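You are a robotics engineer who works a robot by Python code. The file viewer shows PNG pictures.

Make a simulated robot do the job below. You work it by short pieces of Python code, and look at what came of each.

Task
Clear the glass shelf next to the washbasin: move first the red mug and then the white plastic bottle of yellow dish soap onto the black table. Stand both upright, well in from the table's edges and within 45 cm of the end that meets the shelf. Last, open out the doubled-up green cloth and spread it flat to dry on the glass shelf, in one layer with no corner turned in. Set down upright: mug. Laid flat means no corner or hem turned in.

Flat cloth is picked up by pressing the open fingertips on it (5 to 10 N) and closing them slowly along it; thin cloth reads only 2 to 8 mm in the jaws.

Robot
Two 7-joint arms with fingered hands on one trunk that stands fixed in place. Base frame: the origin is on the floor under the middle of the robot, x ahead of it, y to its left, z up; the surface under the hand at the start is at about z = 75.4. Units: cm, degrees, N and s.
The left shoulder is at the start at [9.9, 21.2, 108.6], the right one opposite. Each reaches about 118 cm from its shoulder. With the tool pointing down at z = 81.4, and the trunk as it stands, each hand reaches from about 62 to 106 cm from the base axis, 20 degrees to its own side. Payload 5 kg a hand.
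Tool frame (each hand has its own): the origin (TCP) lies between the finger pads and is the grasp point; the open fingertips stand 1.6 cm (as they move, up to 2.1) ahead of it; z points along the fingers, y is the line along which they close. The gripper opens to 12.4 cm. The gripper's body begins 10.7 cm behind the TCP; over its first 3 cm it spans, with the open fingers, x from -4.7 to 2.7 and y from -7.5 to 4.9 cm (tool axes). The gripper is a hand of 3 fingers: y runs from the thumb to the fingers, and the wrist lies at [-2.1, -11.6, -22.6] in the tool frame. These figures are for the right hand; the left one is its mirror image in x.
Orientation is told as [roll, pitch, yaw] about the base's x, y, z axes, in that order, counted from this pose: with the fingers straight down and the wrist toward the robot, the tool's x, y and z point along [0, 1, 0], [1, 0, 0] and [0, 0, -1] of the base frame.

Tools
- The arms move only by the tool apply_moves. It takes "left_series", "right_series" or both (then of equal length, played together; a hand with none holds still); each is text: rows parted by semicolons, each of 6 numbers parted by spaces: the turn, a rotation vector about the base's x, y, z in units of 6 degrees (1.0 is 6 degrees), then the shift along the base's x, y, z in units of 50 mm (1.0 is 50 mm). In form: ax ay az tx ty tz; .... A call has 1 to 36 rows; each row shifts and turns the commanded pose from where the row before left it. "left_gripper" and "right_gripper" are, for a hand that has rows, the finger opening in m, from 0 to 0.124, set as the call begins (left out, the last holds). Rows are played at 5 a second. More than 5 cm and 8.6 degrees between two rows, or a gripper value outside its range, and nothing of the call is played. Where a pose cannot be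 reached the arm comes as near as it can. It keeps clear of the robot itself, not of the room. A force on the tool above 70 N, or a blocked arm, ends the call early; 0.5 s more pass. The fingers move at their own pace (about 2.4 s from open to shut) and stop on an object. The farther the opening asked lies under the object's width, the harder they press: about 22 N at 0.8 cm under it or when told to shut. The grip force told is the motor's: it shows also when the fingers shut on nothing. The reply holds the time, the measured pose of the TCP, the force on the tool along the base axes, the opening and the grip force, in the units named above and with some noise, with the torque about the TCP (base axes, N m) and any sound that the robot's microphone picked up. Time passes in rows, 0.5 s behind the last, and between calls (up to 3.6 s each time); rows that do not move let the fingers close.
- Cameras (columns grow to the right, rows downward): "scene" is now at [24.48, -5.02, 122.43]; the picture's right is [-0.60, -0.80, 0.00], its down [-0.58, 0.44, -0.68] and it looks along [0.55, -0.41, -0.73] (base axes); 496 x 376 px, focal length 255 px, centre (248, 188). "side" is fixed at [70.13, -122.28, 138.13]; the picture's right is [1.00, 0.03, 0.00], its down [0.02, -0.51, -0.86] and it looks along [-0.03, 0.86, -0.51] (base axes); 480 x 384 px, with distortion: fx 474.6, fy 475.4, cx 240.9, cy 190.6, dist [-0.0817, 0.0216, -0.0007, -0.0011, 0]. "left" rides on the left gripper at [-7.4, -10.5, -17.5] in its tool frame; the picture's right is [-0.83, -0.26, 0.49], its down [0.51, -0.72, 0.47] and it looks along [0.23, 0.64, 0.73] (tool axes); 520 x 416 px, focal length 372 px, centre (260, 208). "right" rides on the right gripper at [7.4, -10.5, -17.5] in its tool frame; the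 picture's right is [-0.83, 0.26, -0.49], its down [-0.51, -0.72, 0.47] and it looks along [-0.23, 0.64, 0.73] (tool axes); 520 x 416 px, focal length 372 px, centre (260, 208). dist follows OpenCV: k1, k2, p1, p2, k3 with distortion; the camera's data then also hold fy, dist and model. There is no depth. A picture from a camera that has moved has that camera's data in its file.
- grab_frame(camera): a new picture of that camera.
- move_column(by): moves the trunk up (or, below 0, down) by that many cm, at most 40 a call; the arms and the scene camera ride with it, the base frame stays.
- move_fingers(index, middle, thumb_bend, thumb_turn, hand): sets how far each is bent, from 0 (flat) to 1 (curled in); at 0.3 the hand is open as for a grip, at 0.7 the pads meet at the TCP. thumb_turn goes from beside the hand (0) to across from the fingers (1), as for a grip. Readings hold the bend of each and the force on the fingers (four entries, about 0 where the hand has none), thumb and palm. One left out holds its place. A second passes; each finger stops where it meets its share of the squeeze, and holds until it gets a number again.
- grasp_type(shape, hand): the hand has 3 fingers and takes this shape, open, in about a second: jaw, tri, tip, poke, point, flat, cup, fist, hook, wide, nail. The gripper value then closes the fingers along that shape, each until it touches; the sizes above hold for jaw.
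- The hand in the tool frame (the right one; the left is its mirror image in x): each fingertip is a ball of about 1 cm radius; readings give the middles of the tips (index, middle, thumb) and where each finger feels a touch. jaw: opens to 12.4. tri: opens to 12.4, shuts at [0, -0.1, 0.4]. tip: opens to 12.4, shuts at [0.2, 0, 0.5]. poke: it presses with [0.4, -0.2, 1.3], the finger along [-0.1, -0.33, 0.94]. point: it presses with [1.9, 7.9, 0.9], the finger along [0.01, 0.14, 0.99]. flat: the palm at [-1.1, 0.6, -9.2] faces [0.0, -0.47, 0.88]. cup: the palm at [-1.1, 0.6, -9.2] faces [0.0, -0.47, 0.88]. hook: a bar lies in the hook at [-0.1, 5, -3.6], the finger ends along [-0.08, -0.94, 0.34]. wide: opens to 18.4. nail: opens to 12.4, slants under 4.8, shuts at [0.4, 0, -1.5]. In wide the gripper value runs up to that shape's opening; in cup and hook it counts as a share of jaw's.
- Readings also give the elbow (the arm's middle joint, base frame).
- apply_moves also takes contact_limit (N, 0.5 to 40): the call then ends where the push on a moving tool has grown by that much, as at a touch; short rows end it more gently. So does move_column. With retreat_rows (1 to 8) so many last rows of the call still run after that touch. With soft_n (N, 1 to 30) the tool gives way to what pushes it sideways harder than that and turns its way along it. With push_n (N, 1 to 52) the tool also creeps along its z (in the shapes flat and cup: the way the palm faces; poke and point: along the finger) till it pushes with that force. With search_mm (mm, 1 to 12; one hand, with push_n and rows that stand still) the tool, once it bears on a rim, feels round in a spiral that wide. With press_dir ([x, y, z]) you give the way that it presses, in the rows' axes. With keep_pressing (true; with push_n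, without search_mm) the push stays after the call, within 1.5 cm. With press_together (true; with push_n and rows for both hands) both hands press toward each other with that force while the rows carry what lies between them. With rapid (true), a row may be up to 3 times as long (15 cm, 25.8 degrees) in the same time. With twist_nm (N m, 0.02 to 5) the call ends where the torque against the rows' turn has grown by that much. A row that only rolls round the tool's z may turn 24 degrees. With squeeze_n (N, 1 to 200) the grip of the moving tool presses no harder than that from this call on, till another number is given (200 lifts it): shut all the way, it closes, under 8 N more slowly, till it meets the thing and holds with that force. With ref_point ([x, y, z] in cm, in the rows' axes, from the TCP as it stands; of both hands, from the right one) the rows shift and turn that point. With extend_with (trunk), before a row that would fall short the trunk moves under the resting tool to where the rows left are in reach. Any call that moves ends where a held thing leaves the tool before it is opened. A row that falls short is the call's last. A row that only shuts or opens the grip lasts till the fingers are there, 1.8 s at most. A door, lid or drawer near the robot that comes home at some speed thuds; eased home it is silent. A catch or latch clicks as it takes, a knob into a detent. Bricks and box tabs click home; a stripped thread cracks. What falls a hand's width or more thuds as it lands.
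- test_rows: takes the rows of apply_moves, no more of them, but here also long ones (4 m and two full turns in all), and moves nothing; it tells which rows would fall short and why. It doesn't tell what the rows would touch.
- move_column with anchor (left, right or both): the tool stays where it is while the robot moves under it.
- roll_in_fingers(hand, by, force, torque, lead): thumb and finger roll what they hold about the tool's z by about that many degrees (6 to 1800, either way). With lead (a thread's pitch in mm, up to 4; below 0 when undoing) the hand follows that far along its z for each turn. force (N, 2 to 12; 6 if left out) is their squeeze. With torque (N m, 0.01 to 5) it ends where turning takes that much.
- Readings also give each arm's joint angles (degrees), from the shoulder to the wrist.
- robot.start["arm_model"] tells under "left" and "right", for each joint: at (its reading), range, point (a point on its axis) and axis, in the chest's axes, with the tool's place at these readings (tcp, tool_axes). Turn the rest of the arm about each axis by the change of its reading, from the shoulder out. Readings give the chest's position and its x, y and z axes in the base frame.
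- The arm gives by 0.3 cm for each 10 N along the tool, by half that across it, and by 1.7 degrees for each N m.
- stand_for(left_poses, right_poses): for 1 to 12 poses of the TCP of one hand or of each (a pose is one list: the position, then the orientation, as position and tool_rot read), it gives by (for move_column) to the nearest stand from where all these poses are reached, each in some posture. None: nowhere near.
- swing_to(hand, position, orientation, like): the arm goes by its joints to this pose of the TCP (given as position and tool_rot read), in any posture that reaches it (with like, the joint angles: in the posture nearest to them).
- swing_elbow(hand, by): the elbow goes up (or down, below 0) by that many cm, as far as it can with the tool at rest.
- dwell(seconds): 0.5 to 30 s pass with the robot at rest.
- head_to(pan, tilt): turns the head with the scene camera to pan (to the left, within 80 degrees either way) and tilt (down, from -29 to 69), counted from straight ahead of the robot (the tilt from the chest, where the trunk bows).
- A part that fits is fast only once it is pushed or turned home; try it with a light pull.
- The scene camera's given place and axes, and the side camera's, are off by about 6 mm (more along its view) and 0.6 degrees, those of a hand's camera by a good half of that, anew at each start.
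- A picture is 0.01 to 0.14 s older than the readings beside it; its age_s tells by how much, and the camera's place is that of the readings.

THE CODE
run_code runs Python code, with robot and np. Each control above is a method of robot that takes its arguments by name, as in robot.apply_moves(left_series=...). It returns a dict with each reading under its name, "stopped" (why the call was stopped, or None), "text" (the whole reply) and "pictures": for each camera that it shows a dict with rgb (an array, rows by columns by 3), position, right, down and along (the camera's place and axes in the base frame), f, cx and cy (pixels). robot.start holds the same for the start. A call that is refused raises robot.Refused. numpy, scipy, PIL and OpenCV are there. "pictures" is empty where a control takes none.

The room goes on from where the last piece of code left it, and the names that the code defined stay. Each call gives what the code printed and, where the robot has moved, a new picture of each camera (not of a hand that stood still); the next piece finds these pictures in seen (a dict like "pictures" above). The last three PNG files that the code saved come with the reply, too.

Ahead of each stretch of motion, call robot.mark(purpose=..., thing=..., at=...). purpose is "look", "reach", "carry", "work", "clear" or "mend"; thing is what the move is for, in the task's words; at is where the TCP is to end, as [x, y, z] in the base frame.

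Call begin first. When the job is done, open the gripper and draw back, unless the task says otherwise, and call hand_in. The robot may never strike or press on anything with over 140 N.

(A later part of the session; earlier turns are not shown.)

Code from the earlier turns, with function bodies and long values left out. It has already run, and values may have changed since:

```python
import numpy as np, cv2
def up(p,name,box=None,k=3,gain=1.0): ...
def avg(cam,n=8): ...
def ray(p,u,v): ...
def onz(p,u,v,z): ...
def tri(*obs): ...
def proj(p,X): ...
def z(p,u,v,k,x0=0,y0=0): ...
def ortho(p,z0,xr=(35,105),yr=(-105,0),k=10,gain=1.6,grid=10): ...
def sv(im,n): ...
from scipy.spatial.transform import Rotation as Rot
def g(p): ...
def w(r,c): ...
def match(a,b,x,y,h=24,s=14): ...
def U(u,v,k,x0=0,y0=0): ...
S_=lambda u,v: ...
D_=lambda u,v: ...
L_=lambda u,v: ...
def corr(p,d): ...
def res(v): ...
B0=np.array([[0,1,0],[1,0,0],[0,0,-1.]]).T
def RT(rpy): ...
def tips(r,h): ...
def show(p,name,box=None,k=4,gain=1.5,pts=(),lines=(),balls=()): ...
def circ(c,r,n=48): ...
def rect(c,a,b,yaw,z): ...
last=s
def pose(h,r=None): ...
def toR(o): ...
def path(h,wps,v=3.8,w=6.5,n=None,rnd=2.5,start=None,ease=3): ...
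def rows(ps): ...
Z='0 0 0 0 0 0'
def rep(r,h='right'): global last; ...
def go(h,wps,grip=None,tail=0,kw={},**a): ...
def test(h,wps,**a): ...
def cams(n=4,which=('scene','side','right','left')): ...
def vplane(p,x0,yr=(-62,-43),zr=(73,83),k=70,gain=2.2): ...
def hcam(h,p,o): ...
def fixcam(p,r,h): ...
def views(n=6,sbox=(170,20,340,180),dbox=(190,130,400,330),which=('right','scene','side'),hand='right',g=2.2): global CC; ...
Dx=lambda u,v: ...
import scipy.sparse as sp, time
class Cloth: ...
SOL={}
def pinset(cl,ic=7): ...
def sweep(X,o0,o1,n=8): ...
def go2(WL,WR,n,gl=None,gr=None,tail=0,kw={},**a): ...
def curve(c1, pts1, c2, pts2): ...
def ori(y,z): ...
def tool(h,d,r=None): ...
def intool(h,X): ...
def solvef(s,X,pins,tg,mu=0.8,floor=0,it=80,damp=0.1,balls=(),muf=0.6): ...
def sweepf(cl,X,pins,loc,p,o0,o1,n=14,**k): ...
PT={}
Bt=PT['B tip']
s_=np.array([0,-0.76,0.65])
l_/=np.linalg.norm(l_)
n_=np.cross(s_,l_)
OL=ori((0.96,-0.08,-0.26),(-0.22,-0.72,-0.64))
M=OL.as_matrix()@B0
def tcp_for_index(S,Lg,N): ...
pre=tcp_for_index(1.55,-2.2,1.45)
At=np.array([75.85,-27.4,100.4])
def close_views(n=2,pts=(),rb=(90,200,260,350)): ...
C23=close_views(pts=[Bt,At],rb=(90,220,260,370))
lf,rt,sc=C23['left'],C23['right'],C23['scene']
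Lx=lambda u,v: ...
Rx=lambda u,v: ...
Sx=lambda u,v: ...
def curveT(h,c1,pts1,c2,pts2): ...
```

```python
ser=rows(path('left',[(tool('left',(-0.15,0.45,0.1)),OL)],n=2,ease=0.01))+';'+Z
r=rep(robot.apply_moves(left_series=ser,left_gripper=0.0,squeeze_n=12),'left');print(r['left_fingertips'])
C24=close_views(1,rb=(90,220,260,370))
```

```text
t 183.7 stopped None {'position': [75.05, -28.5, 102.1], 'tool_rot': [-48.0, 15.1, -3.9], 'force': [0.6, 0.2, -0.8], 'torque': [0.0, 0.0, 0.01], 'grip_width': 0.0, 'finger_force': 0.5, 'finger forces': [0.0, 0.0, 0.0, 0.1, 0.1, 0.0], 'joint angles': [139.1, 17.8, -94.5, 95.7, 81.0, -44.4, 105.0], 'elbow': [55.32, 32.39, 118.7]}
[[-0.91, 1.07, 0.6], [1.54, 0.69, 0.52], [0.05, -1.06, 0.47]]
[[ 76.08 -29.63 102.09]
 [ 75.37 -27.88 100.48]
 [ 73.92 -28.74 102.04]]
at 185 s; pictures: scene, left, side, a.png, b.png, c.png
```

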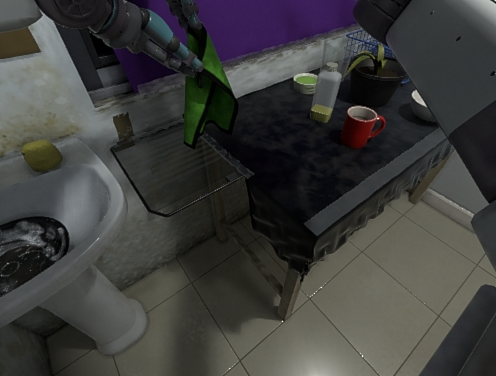

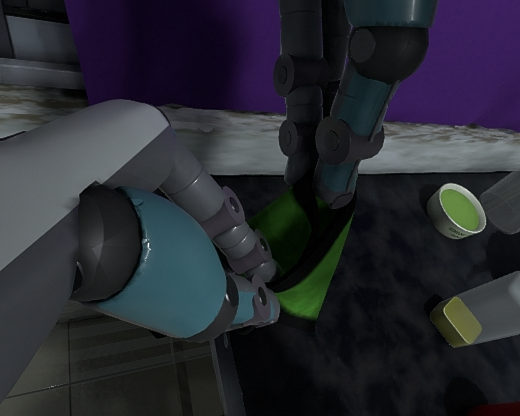

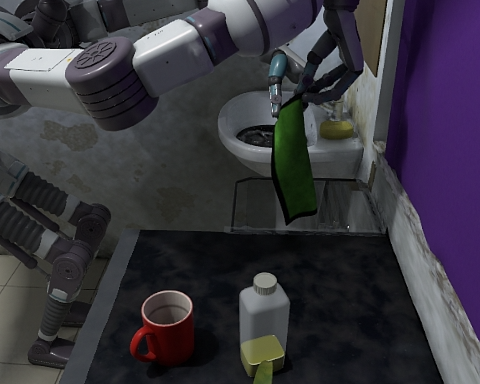

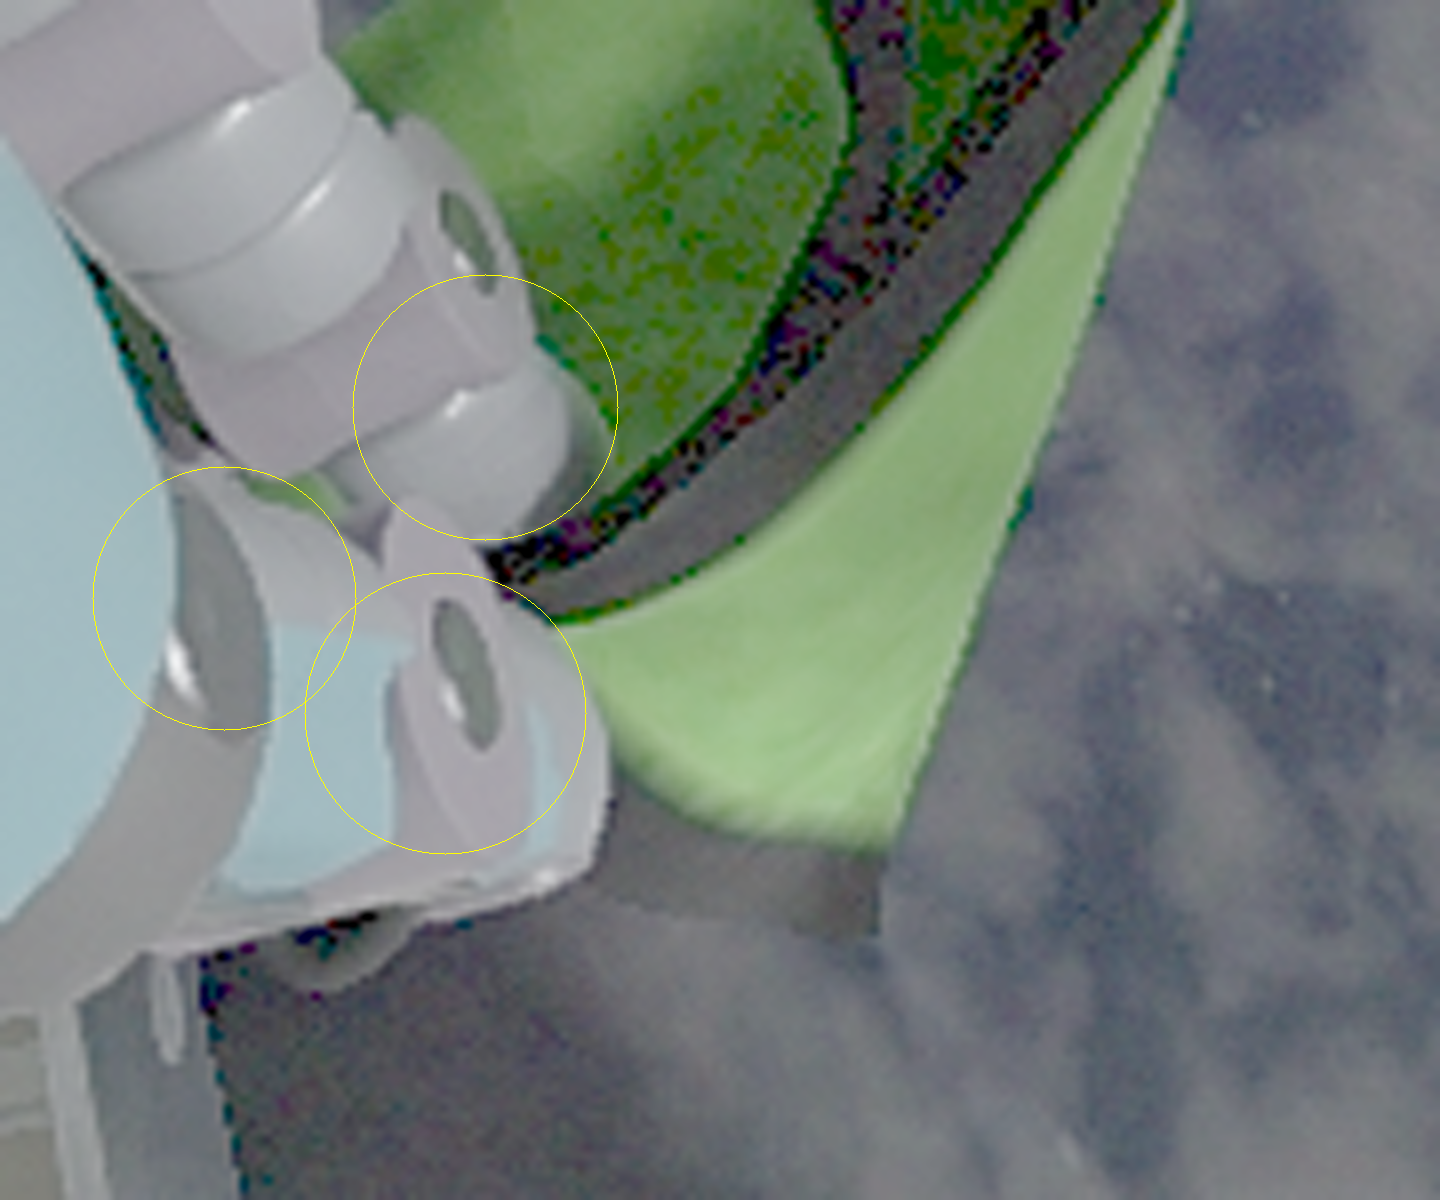

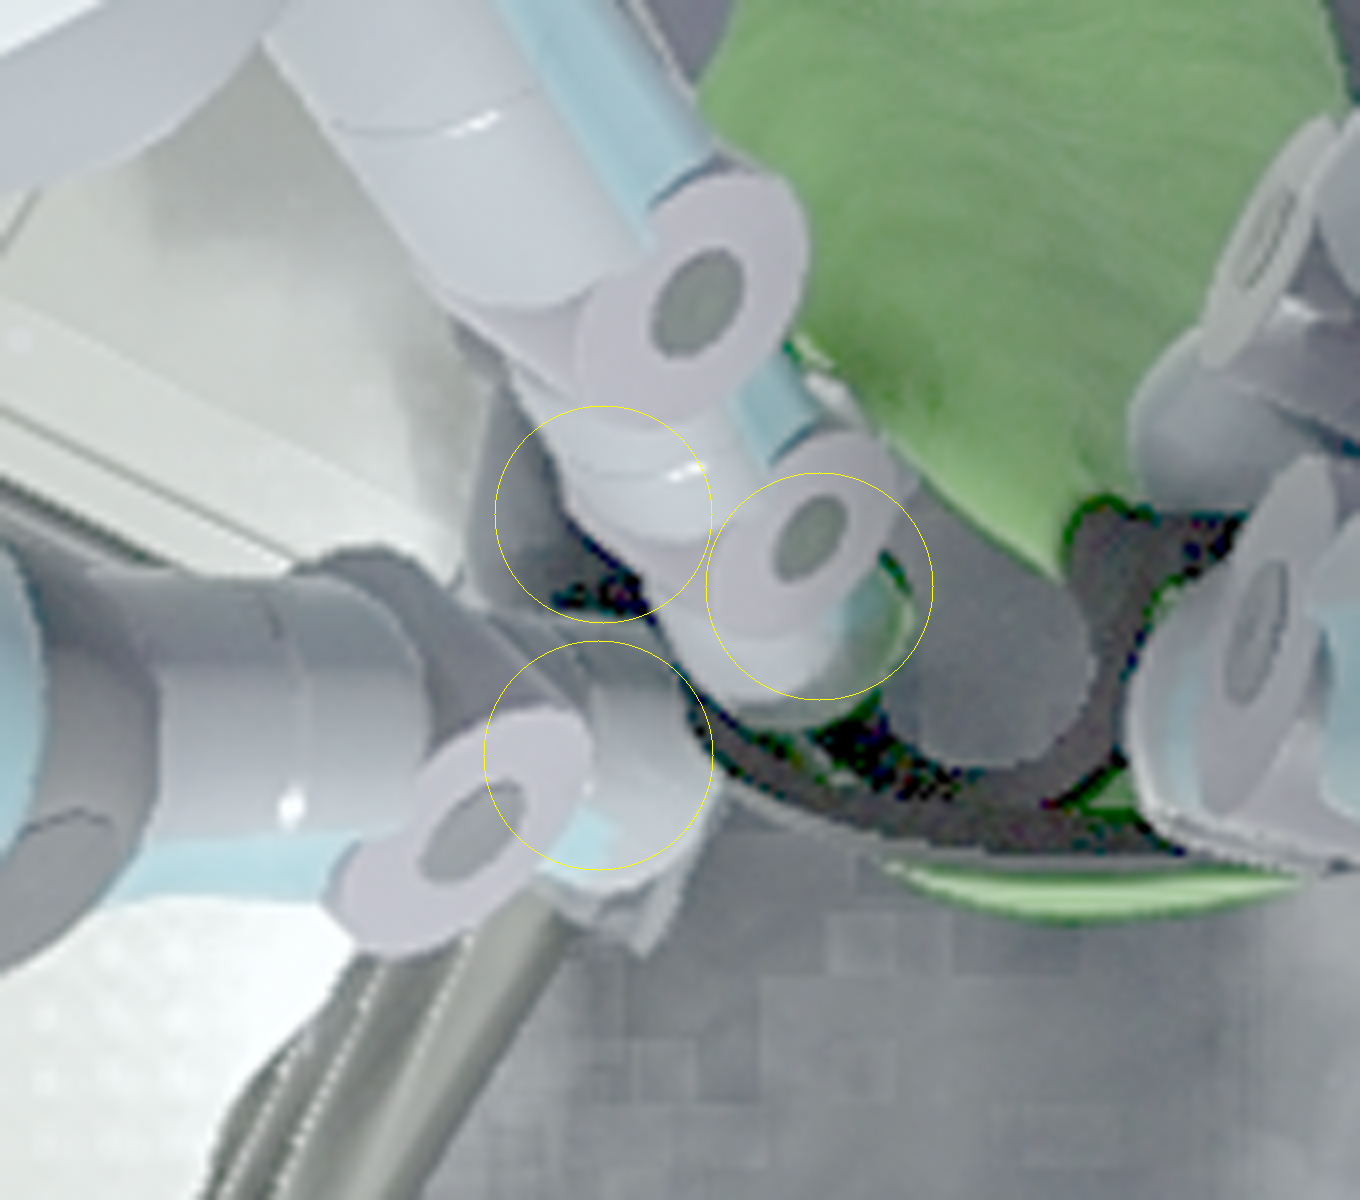

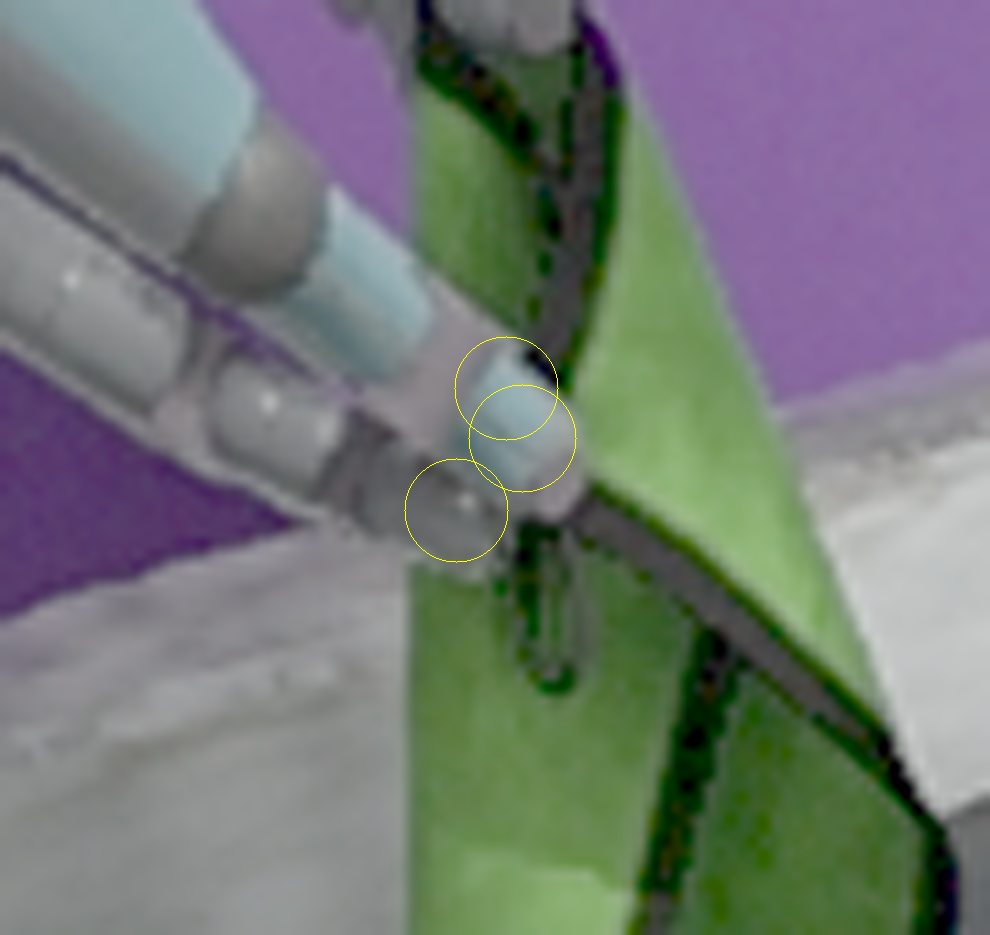

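```python
cl=Cloth(c=1.5);I=cl.I
pinsB=[I[-1,0],I[-2,0],I[-1,1]];locB=np.array([[0.9-(23-cl.uv[i,0]),0,cl.uv[i,1]-0.5] for i in pinsB])
pL=np.array([76,-22,112.]);vw=np.array([24,-5,122.]);top=[];bot=[]
def hangB(sa,sb,o):
    R=RT(o);uu=23-cl.uv[:,0];vv=cl.uv[:,1];rr=np.hypot(uu,vv);th=np.arctan2(uu,vv)-0.7;k=0.3
    sg=np.where(th>0,sa,sb);X=pL+np.c_[sg*rr*k*(1-np.cos(th/k*0.8)),-rr*k*np.sin(th/k*0.8)/0.8,-rr*np.sqrt(1-k*k)]
    for dmp in (2,1,.5,.2,.1,.05,.02,.01,0): X=cl.solve(X,pinsB,pL+locB@R.T,floor=0,it=120,damp=dmp)
    return X
for sa,sb,o in [(-1,-1,(0,-20,0)),(-1,1,(0,-20,0)),(1,1,(0,-20,0)),(-1,-1,(35,-20,0)),(-1,1,(35,0,0)),(1,1,(35,10,0))]:
    X=hangB(sa,sb,o);print(sa,sb,o,cl.corners(X))
    top.append(cl.draw(X,vw,(280,460),f=900));bot.append(cl.draw(X,np.array([76,-120,125.]),(280,460),f=900))
sv(np.vstack([np.hstack(top),np.hstack(bot)]),'a.png')
```

```text
-1 -1 (0, -20, 0) {'A': array([ 78.6, -16.5,  92.2]), 'B': array([ 75.8, -21.1, 112.5]), 'C': array([ 76.9, -26.4,  76.1]), 'D': array([ 71.3, -20.7,  85.9])}
-1 1 (0, -20, 0) {'A': array([ 71.5, -19.1,  92. ]), 'B': array([ 75.8, -21.1, 112.5]), 'C': array([ 79.4, -23.9,  76.2]), 'D': array([ 79.6, -16.6,  86.1])}
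1 1 (0, -20, 0) {'A': array([ 77.2, -16.1,  92.2]), 'B': array([ 75.8, -21.1, 112.5]), 'C': array([ 72.7, -25.1,  76.1]), 'D': array([ 80.6, -23.8,  85.9])}
-1 -1 (35, -20, 0) {'A': array([ 71.4, -17.4,  91.8]), 'B': array([ 75.7, -21.6, 112.8]), 'C': array([ 80.1, -22.3,  76.1]), 'D': array([ 71.9, -24.9,  86.7])}
-1 1 (35, 0, 0) {'A': array([ 71.4, -18.3,  91.6]), 'B': array([ 76. , -21.6, 112.9]), 'C': array([ 79.9, -22.8,  76.1]), 'D': array([ 79.1, -14.8,  87. ])}
1 1 (35, 10, 0) {'A': array([ 80.7, -17.5,  91.8]), 'B': array([ 76.2, -21.6, 112.9]), 'C': array([ 71.9, -22.3,  76.1]), 'D': array([ 80. , -25. ,  86.7])}
at 185 s; pictures: a.png
```

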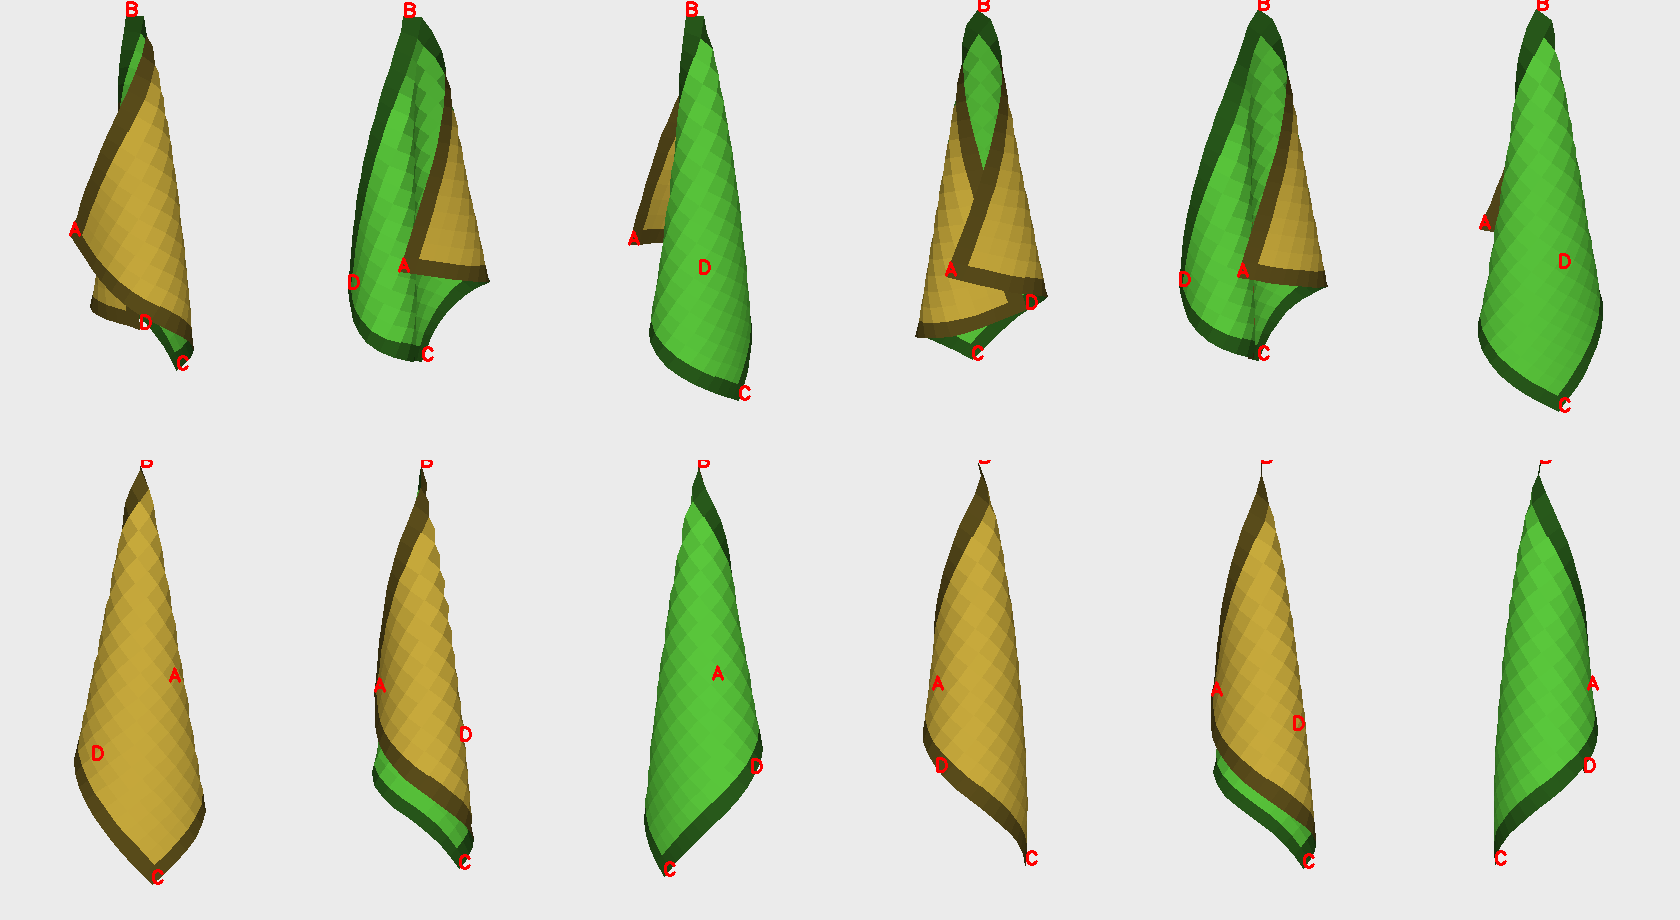

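```python
from scipy.spatial.transform import Slerp
t0=time.time()
pl0,Rl0=pose('left');pr0=np.array([79.6,-31.9,107.5])
def state_now(c):
    cl=Cloth(c=c);I=cl.I;pins=[I[8,0],I[8,1],I[7,0],I[9,0]]
    loc=np.array([[-(cl.uv[i,0]-11.5)*0.8,-0.6*abs(cl.uv[i,0]-11.5),cl.uv[i,1]-0.5] for i in pins])
    X=SOL[1.6][1]+[-2.4,0.1,-1.5];X=sweepf(cl,X,pins,loc,pr0,(0,-30,0),(0,-20,0),3,mu=0.3)
    pb=[I[-1,0],I[-2,0],I[-1,1]];lb=np.array([[0.9-(23-cl.uv[i,0]),0,cl.uv[i,1]-0.5] for i in pb])
    tR=pr0+loc@RT((0,-10,0)).T;tL=pl0+lb@(Rl0.as_matrix()@B0).T;X1=X[pb].copy()
    for t in (.25,.5,.75,1,1): X=solvef(cl,X,pins+pb,np.vstack([tR,X1*(1-t)+tL*t]),mu=0.5)
    return cl,X,pins,tR,pb,lb
def handover(st,pL,oL,mid=(77,-23,107)):
    cl,X,pins,tR,pb,lb=st;X=X.copy();sl=Slerp([0,1],Rot.concatenate([Rl0,toR(oL)]));mid=np.array(mid,float);pL=np.array(pL,float)
    for t in np.linspace(0,1,7)[1:]:
        X=solvef(cl,X,pins+pb,np.vstack([tR,pl0*(1-t)+mid*t+lb@(sl(t*0.4).as_matrix()@B0).T]),mu=0.4,floor=75.7,it=50)
    for t in list(np.linspace(0,1,15)[1:])+[1]*8:
        X=solvef(cl,X,pb,mid*(1-t)+pL*t+lb@(sl(0.4+0.6*t).as_matrix()@B0).T,mu=0.3,floor=75.7,damp=0.4 if t<0.7 else 0.05,it=60)
    return X
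def azA(cl,X):
    d=X[cl.I[0,0]]-X[cl.I[0,2]];return round(np.degrees(np.arctan2(d[1],d[0]))%360)
rowsim=[];HS={}
for c in (1.5,1.85):
    st=state_now(c);HS[c]=st;cl=st[0];print(c,cl.corners(st[1]));im=[cl.draw(st[1],vw,(280,460),f=900)]
    for o in [(0,-20,0),(0,0,45),(-40,0,0),(0,-50,-20),(-20,30,-20)]:
        X=handover(st,(76,-21,114),o);print('  ',o,'az',azA(cl,X),cl.corners(X));im.append(cl.draw(X,vw,(280,460),f=900))
    rowsim.append(np.hstack(im))
sv(np.vstack(rowsim),'a.png');print(time.time()-t0)
```

```text
1.5 {'A': array([ 77.6, -24.8, 100.6]), 'B': array([ 75. , -27.5, 101.8]), 'C': array([ 76.9, -31.1,  78.4]), 'D': array([ 77.5, -35.1,  78.3])}
   (0, -20, 0) az 128 {'A': array([ 78. , -15.3,  94.1]), 'B': array([ 75.8, -20.1, 114.5]), 'C': array([ 72.7, -24.1,  78.1]), 'D': array([ 81.3, -21.5,  87.9])}
   (0, 0, 45) az 198 {'A': array([ 71.2, -17.5,  94.2]), 'B': array([ 75.4, -20.4, 114.5]), 'C': array([ 77.7, -25.3,  78.2]), 'D': array([ 78.8, -16.8,  87.9])}
   (-40, 0, 0) az 223 {'A': array([ 69.7, -20.4,  94.3]), 'B': array([ 76. , -20. , 113.8]), 'C': array([ 78.7, -24.5,  78.4]), 'D': array([ 76.2, -16.6,  88.1])}
   (0, -50, -20) az 358 {'A': array([ 84.5, -24.3,  94.8]), 'B': array([ 76. , -20. , 114.3]), 'C': array([ 71.5, -19.6,  78.1]), 'D': array([ 84.3, -25.1,  89. ])}
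   (-20, 30, -20) az 198 {'A': array([ 70.9, -17.9,  94.2]), 'B': array([ 76.4, -20.1, 114.1]), 'C': array([ 77.5, -25.4,  78.2]), 'D': array([ 78.9, -17.3,  87.8])}
1.85 {'A': array([ 76.4, -23.8, 101.4]), 'B': array([ 75. , -27.5, 101.8]), 'C': array([ 77.2, -29.8,  78.3]), 'D': array([ 77.6, -35.6,  78.4])}
   (0, -20, 0) az 110 {'A': array([ 80.5, -14.8,  94.6]), 'B': array([ 75.8, -20.1, 114.5]), 'C': array([ 72.3, -24.5,  78.2]), 'D': array([ 82.2, -20. ,  88.1])}
   (0, 0, 45) az 172 {'A': array([ 72.4, -13.9,  94.6]), 'B': array([ 75.4, -20.4, 114.5]), 'C': array([ 77.8, -25.9,  78.2]), 'D': array([ 76.8, -14.4,  88.2])}
   (-40, 0, 0) az 203 {'A': array([ 68.9, -17.4,  94.8]), 'B': array([ 76. , -20. , 113.8]), 'C': array([ 79.3, -24.8,  78.5]), 'D': array([ 73.7, -15.5,  88.3])}
   (0, -50, -20) az 46 {'A': array([ 83.9, -22.3,  94.6]), 'B': array([ 76. , -20. , 114.3]), 'C': array([ 71.6, -19.4,  78.1]), 'D': array([ 79.9, -26.2,  88.4])}
   (-20, 30, -20) az 170 {'A': array([ 72.3, -14.1,  94.7]), 'B': array([ 76.4, -20.1, 114.1]), 'C': array([ 77.5, -26.1,  78.3]), 'D': array([ 77.2, -14.8,  88.1])}
49.26993370056152
at 185 s; pictures: a.png
```

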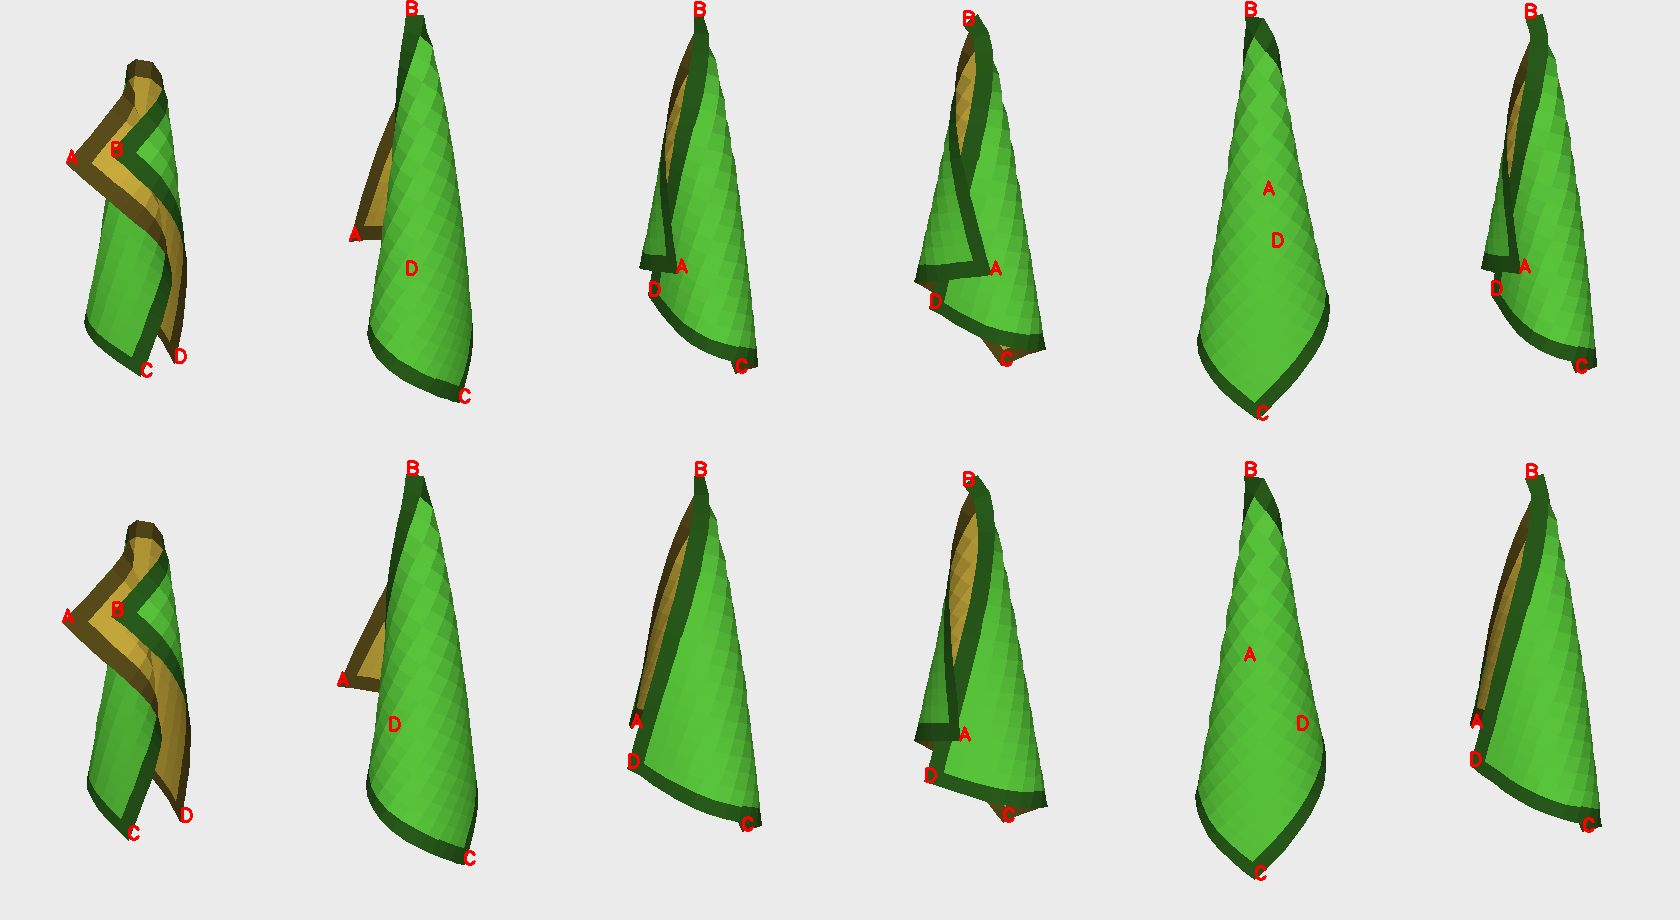

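```python
robot.mark(purpose='work',thing='green cloth',at=[76,-21,114])
r=go('left',[((73.2,-27.6,105.3),(-48,12,-3))],v=1.2,ease=1.5)
C25=close_views(1,rb=(70,220,260,400))
```

```text
t 187.6 stopped None {'position': [73.18, -27.56, 105.42], 'tool_rot': [-48.0, 11.9, -3.5], 'force': [-0.4, 0.2, 0.7], 'torque': [0.01, -0.03, 0.01], 'grip_width': 0.0, 'finger_force': 12.3, 'finger forces': [0.1, 0.0, 0.0, 0.0, 0.0, 0.0], 'joint angles': [142.3, 19.7, -94.1, 100.1, 77.9, -45.3, 109.3], 'elbow': [54.67, 33.94, 120.71]}
[[ 74.   -28.68 105.58]
 [ 73.35 -26.93 103.95]
 [ 72.18 -27.88 105.31]]
at 189 s; pictures: scene, left, side, a.png, b.png, c.png
```

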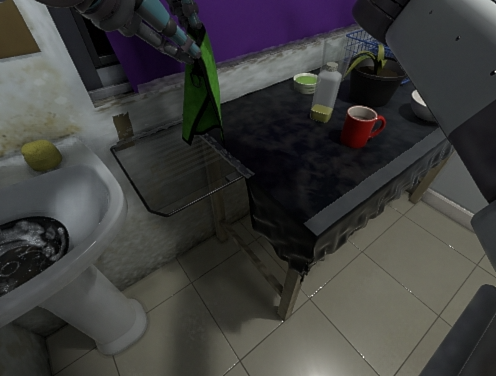

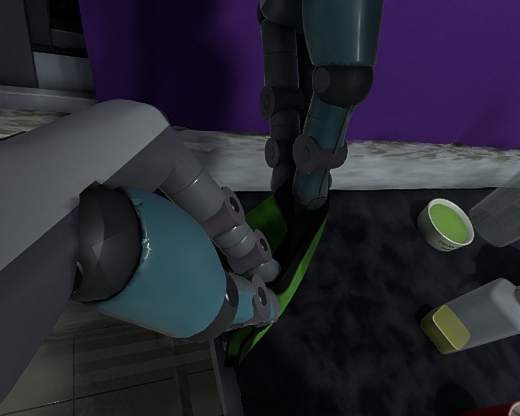

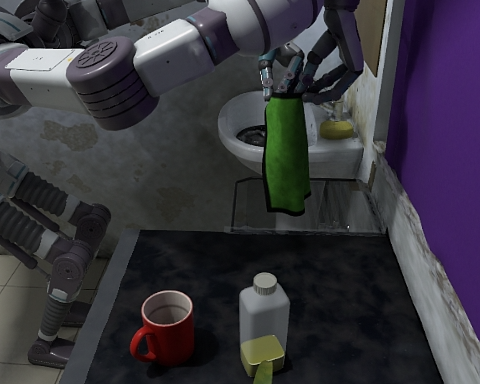

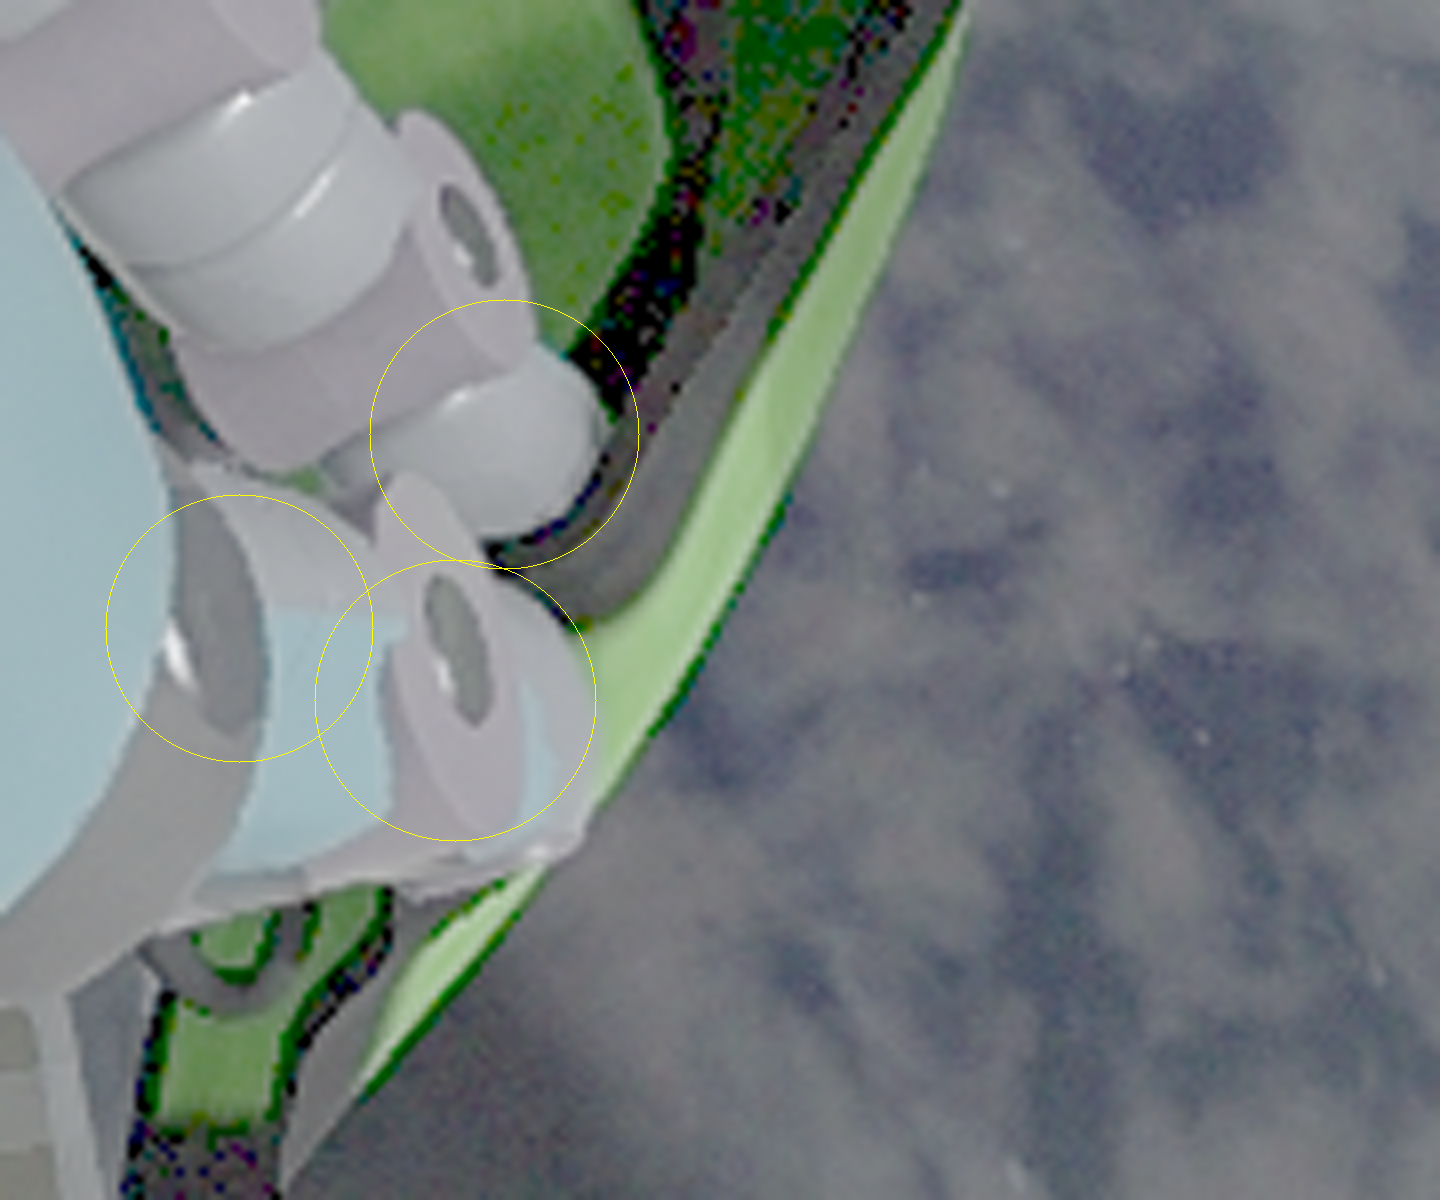

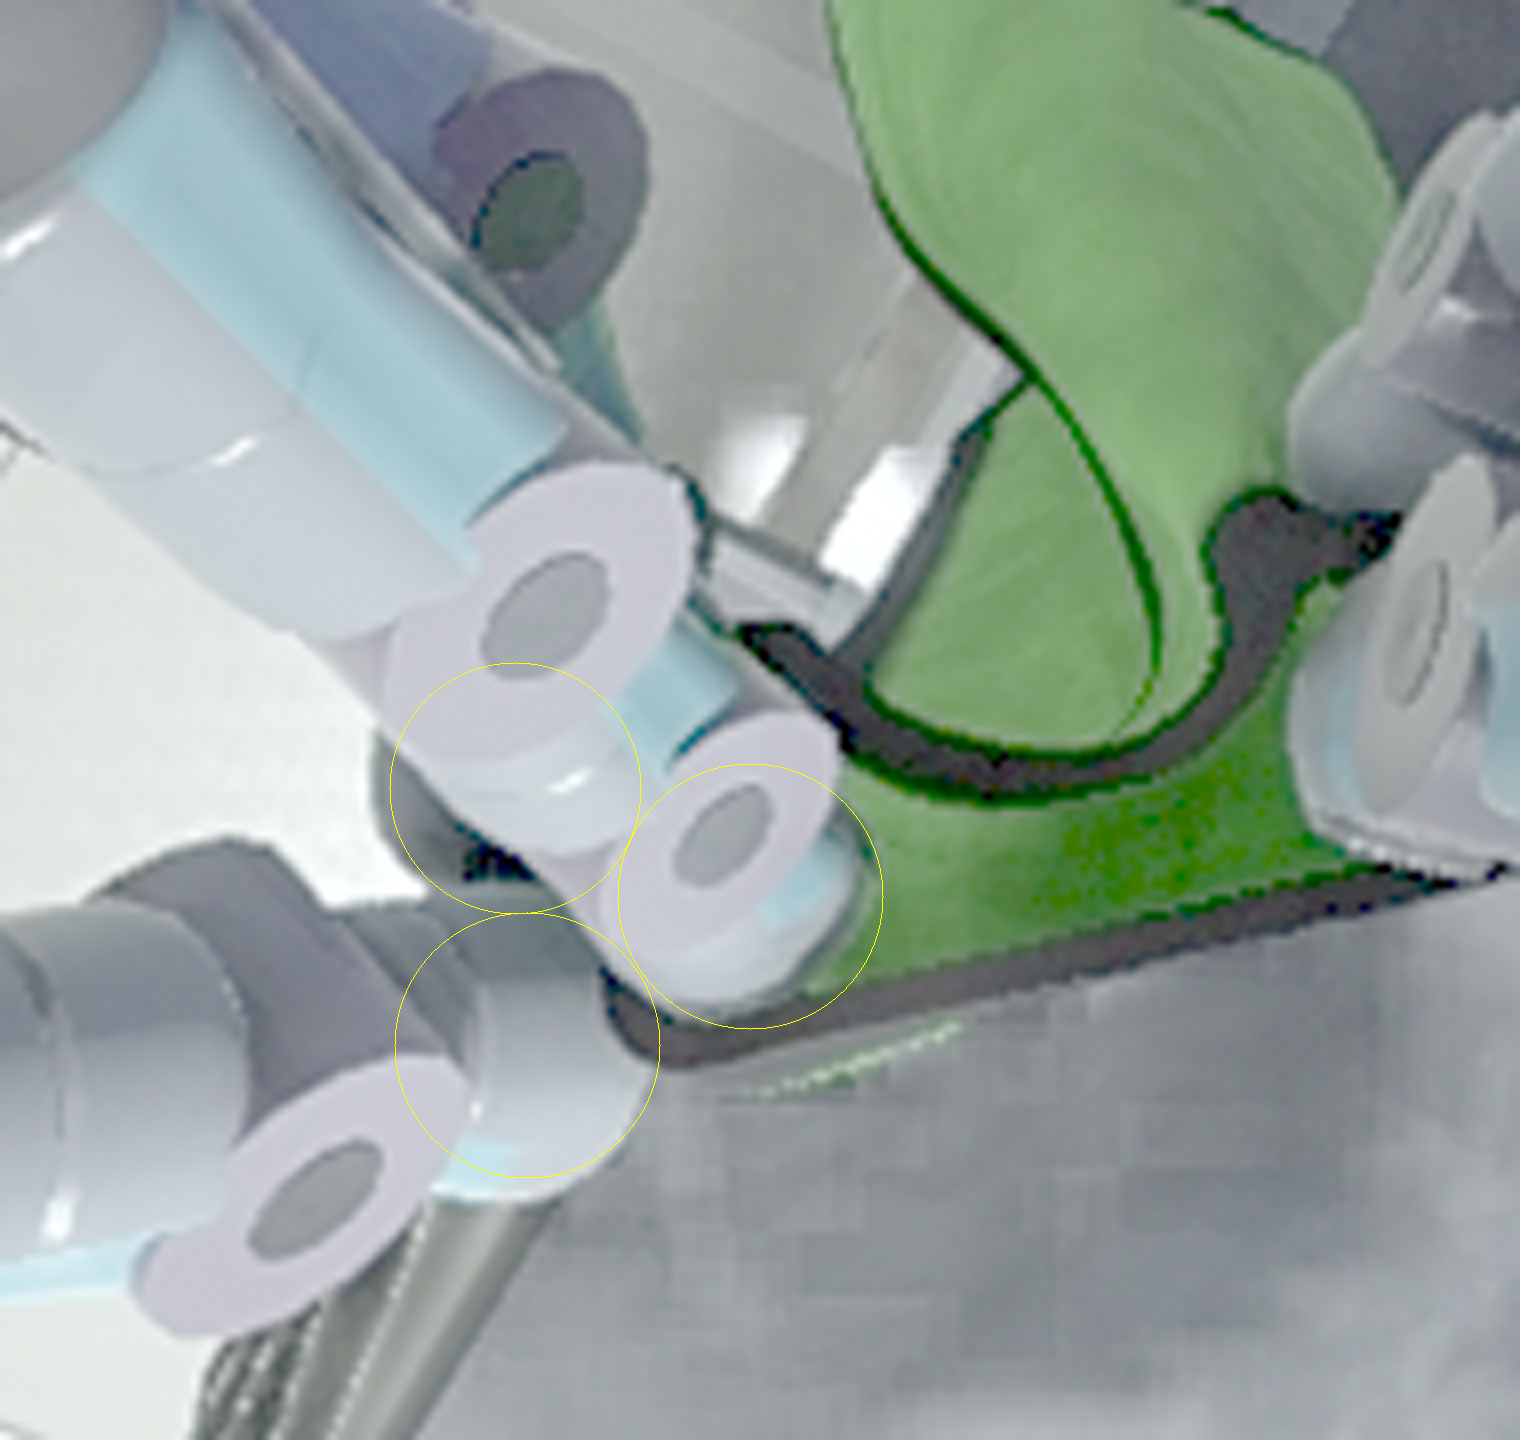

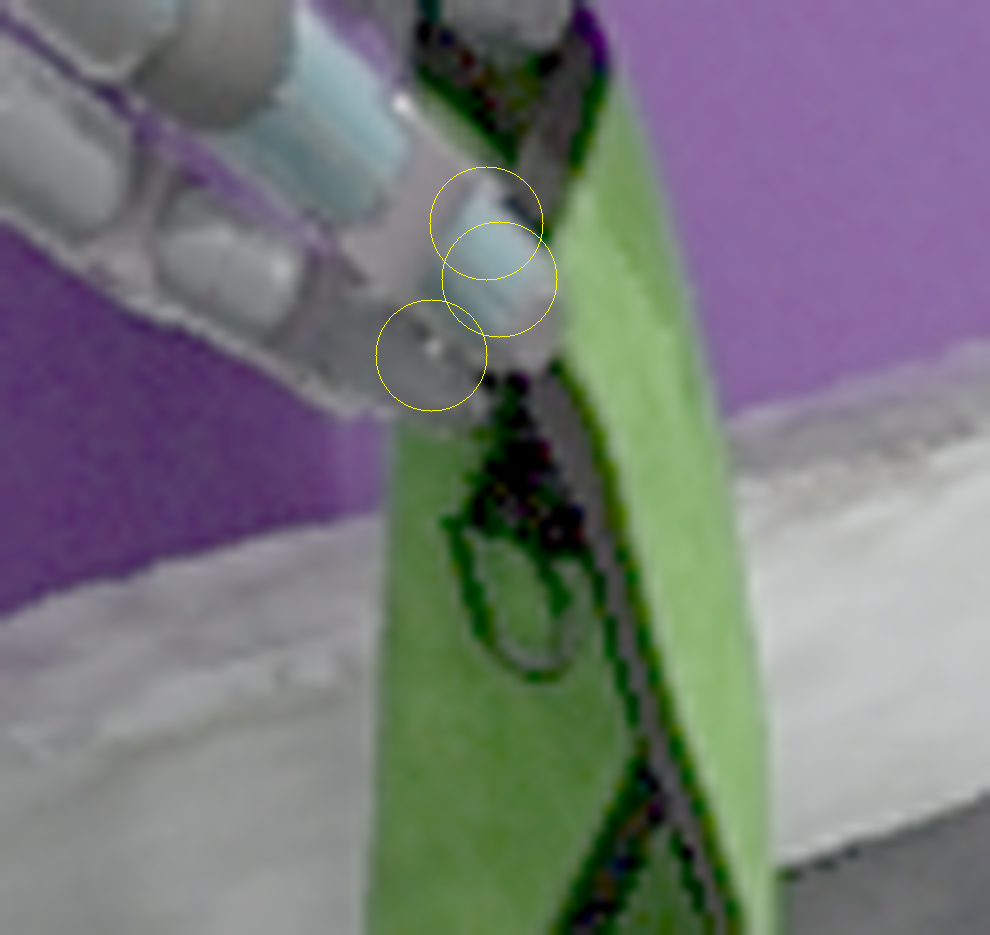

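```python
def shake_pose(az,dn,tilt=0):
    a=np.radians(az);d=np.radians(dn);zz=np.array([np.cos(a)*np.cos(d),np.sin(a)*np.cos(d),-np.sin(d)])
    yy=Rot.from_rotvec(zz*np.radians(tilt)).apply([np.sin(a),-np.cos(a),0]);return ori(yy,zz)
OR=shake_pose(35,15);print(OR.as_euler('xyz',degrees=True),np.degrees((OR*pose('right')[1].inv()).magnitude()))
pr_,Rr_=pose('right');sl=Slerp([0,1],Rot.concatenate([Rr_,OR]))
WR=[((80,-38,110),sl(0.12)),((76,-42,107),sl(0.5)),((70,-35,98),OR)]
WL=[((73.5,-25,110),(-46,10,-2)),((79,-22.5,114),(-43,5,0)),((84,-23,114),(-42,3,0))]
pr=path('right',WR,v=3.5,w=7.2,ease=2);print(len(pr))
pl=path('left',WL,n=len(pr)-6,ease=2.5);pl+=[pl[-1]]*(len(pr)-len(pl))
pr=[pr[0]]*2+pr;pl=[pl[0]]*2+pl
print(robot.test_rows(left_series=rows(pl),right_series=rows(pr))['text'])
```

```text
[ 7.50000000e+01  1.27222187e-14 -5.50000000e+01] 110.0914348538968
19
every row is in reach
left fingertips at the last pose, as now bent (base frame): [[84.9, -24.1, 114.0], [84.5, -22.2, 112.5], [83.1, -23.4, 113.5]]
right fingertips at the last pose, as now bent (base frame): [[71.1, -35.0, 98.6], [70.2, -35.2, 96.4], [69.8, -33.7, 97.8]]
at 194 s; pictures: scene, side
```

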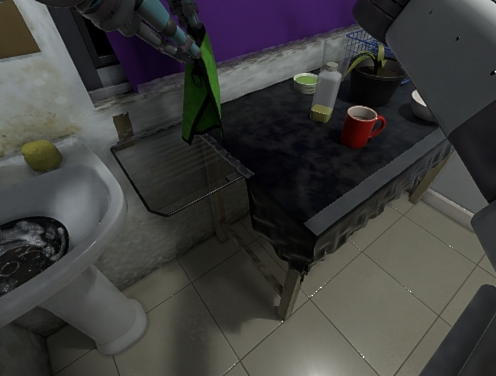

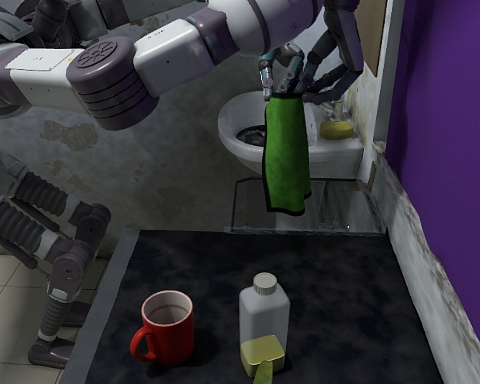

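```python
robot.mark(purpose='reach',thing='green cloth',at=[70,-35,98])
r=robot.apply_moves(left_series=rows(pl),right_series=rows(pr),right_gripper=0.04);rep(r,'left');rep(r,'right')
C26=views(1,sbox=(80,0,270,190),dbox=(210,20,400,250),which=('left','right','scene','side'),g=2.4)
```

```text
t 200.2 stopped None {'position': [84.12, -23.01, 114.05], 'tool_rot': [-42.0, 3.1, 0.6], 'force': [-0.1, -0.3, -0.7], 'torque': [0.03, 0.0, -0.03], 'grip_width': 0.0, 'finger_force': 12.0, 'finger forces': [0.1, 0.1, 0.0, 0.1, 0.1, 0.0], 'joint angles': [146.9, 18.5, -93.1, 86.0, 83.3, -49.3, 93.1], 'elbow': [53.27, 32.98, 124.92]}
t 200.2 stopped None {'position': [70.12, -34.95, 97.91], 'tool_rot': [75.1, -0.3, -55.3], 'force': [0.9, -0.8, -0.6], 'torque': [0.01, 0.0, 0.0], 'grip_width': 3.81, 'finger_force': 0.0, 'finger forces': [0.0, 0.0, 0.0, 0.1, 0.1, 0.1], 'joint angles': [101.8, 89.3, -76.7, 138.0, 0.9, -51.8, 170.6], 'elbow': [13.88, -68.95, 108.01]}
at 202 s; pictures: scene, right, left, side, b.png, a.png
```

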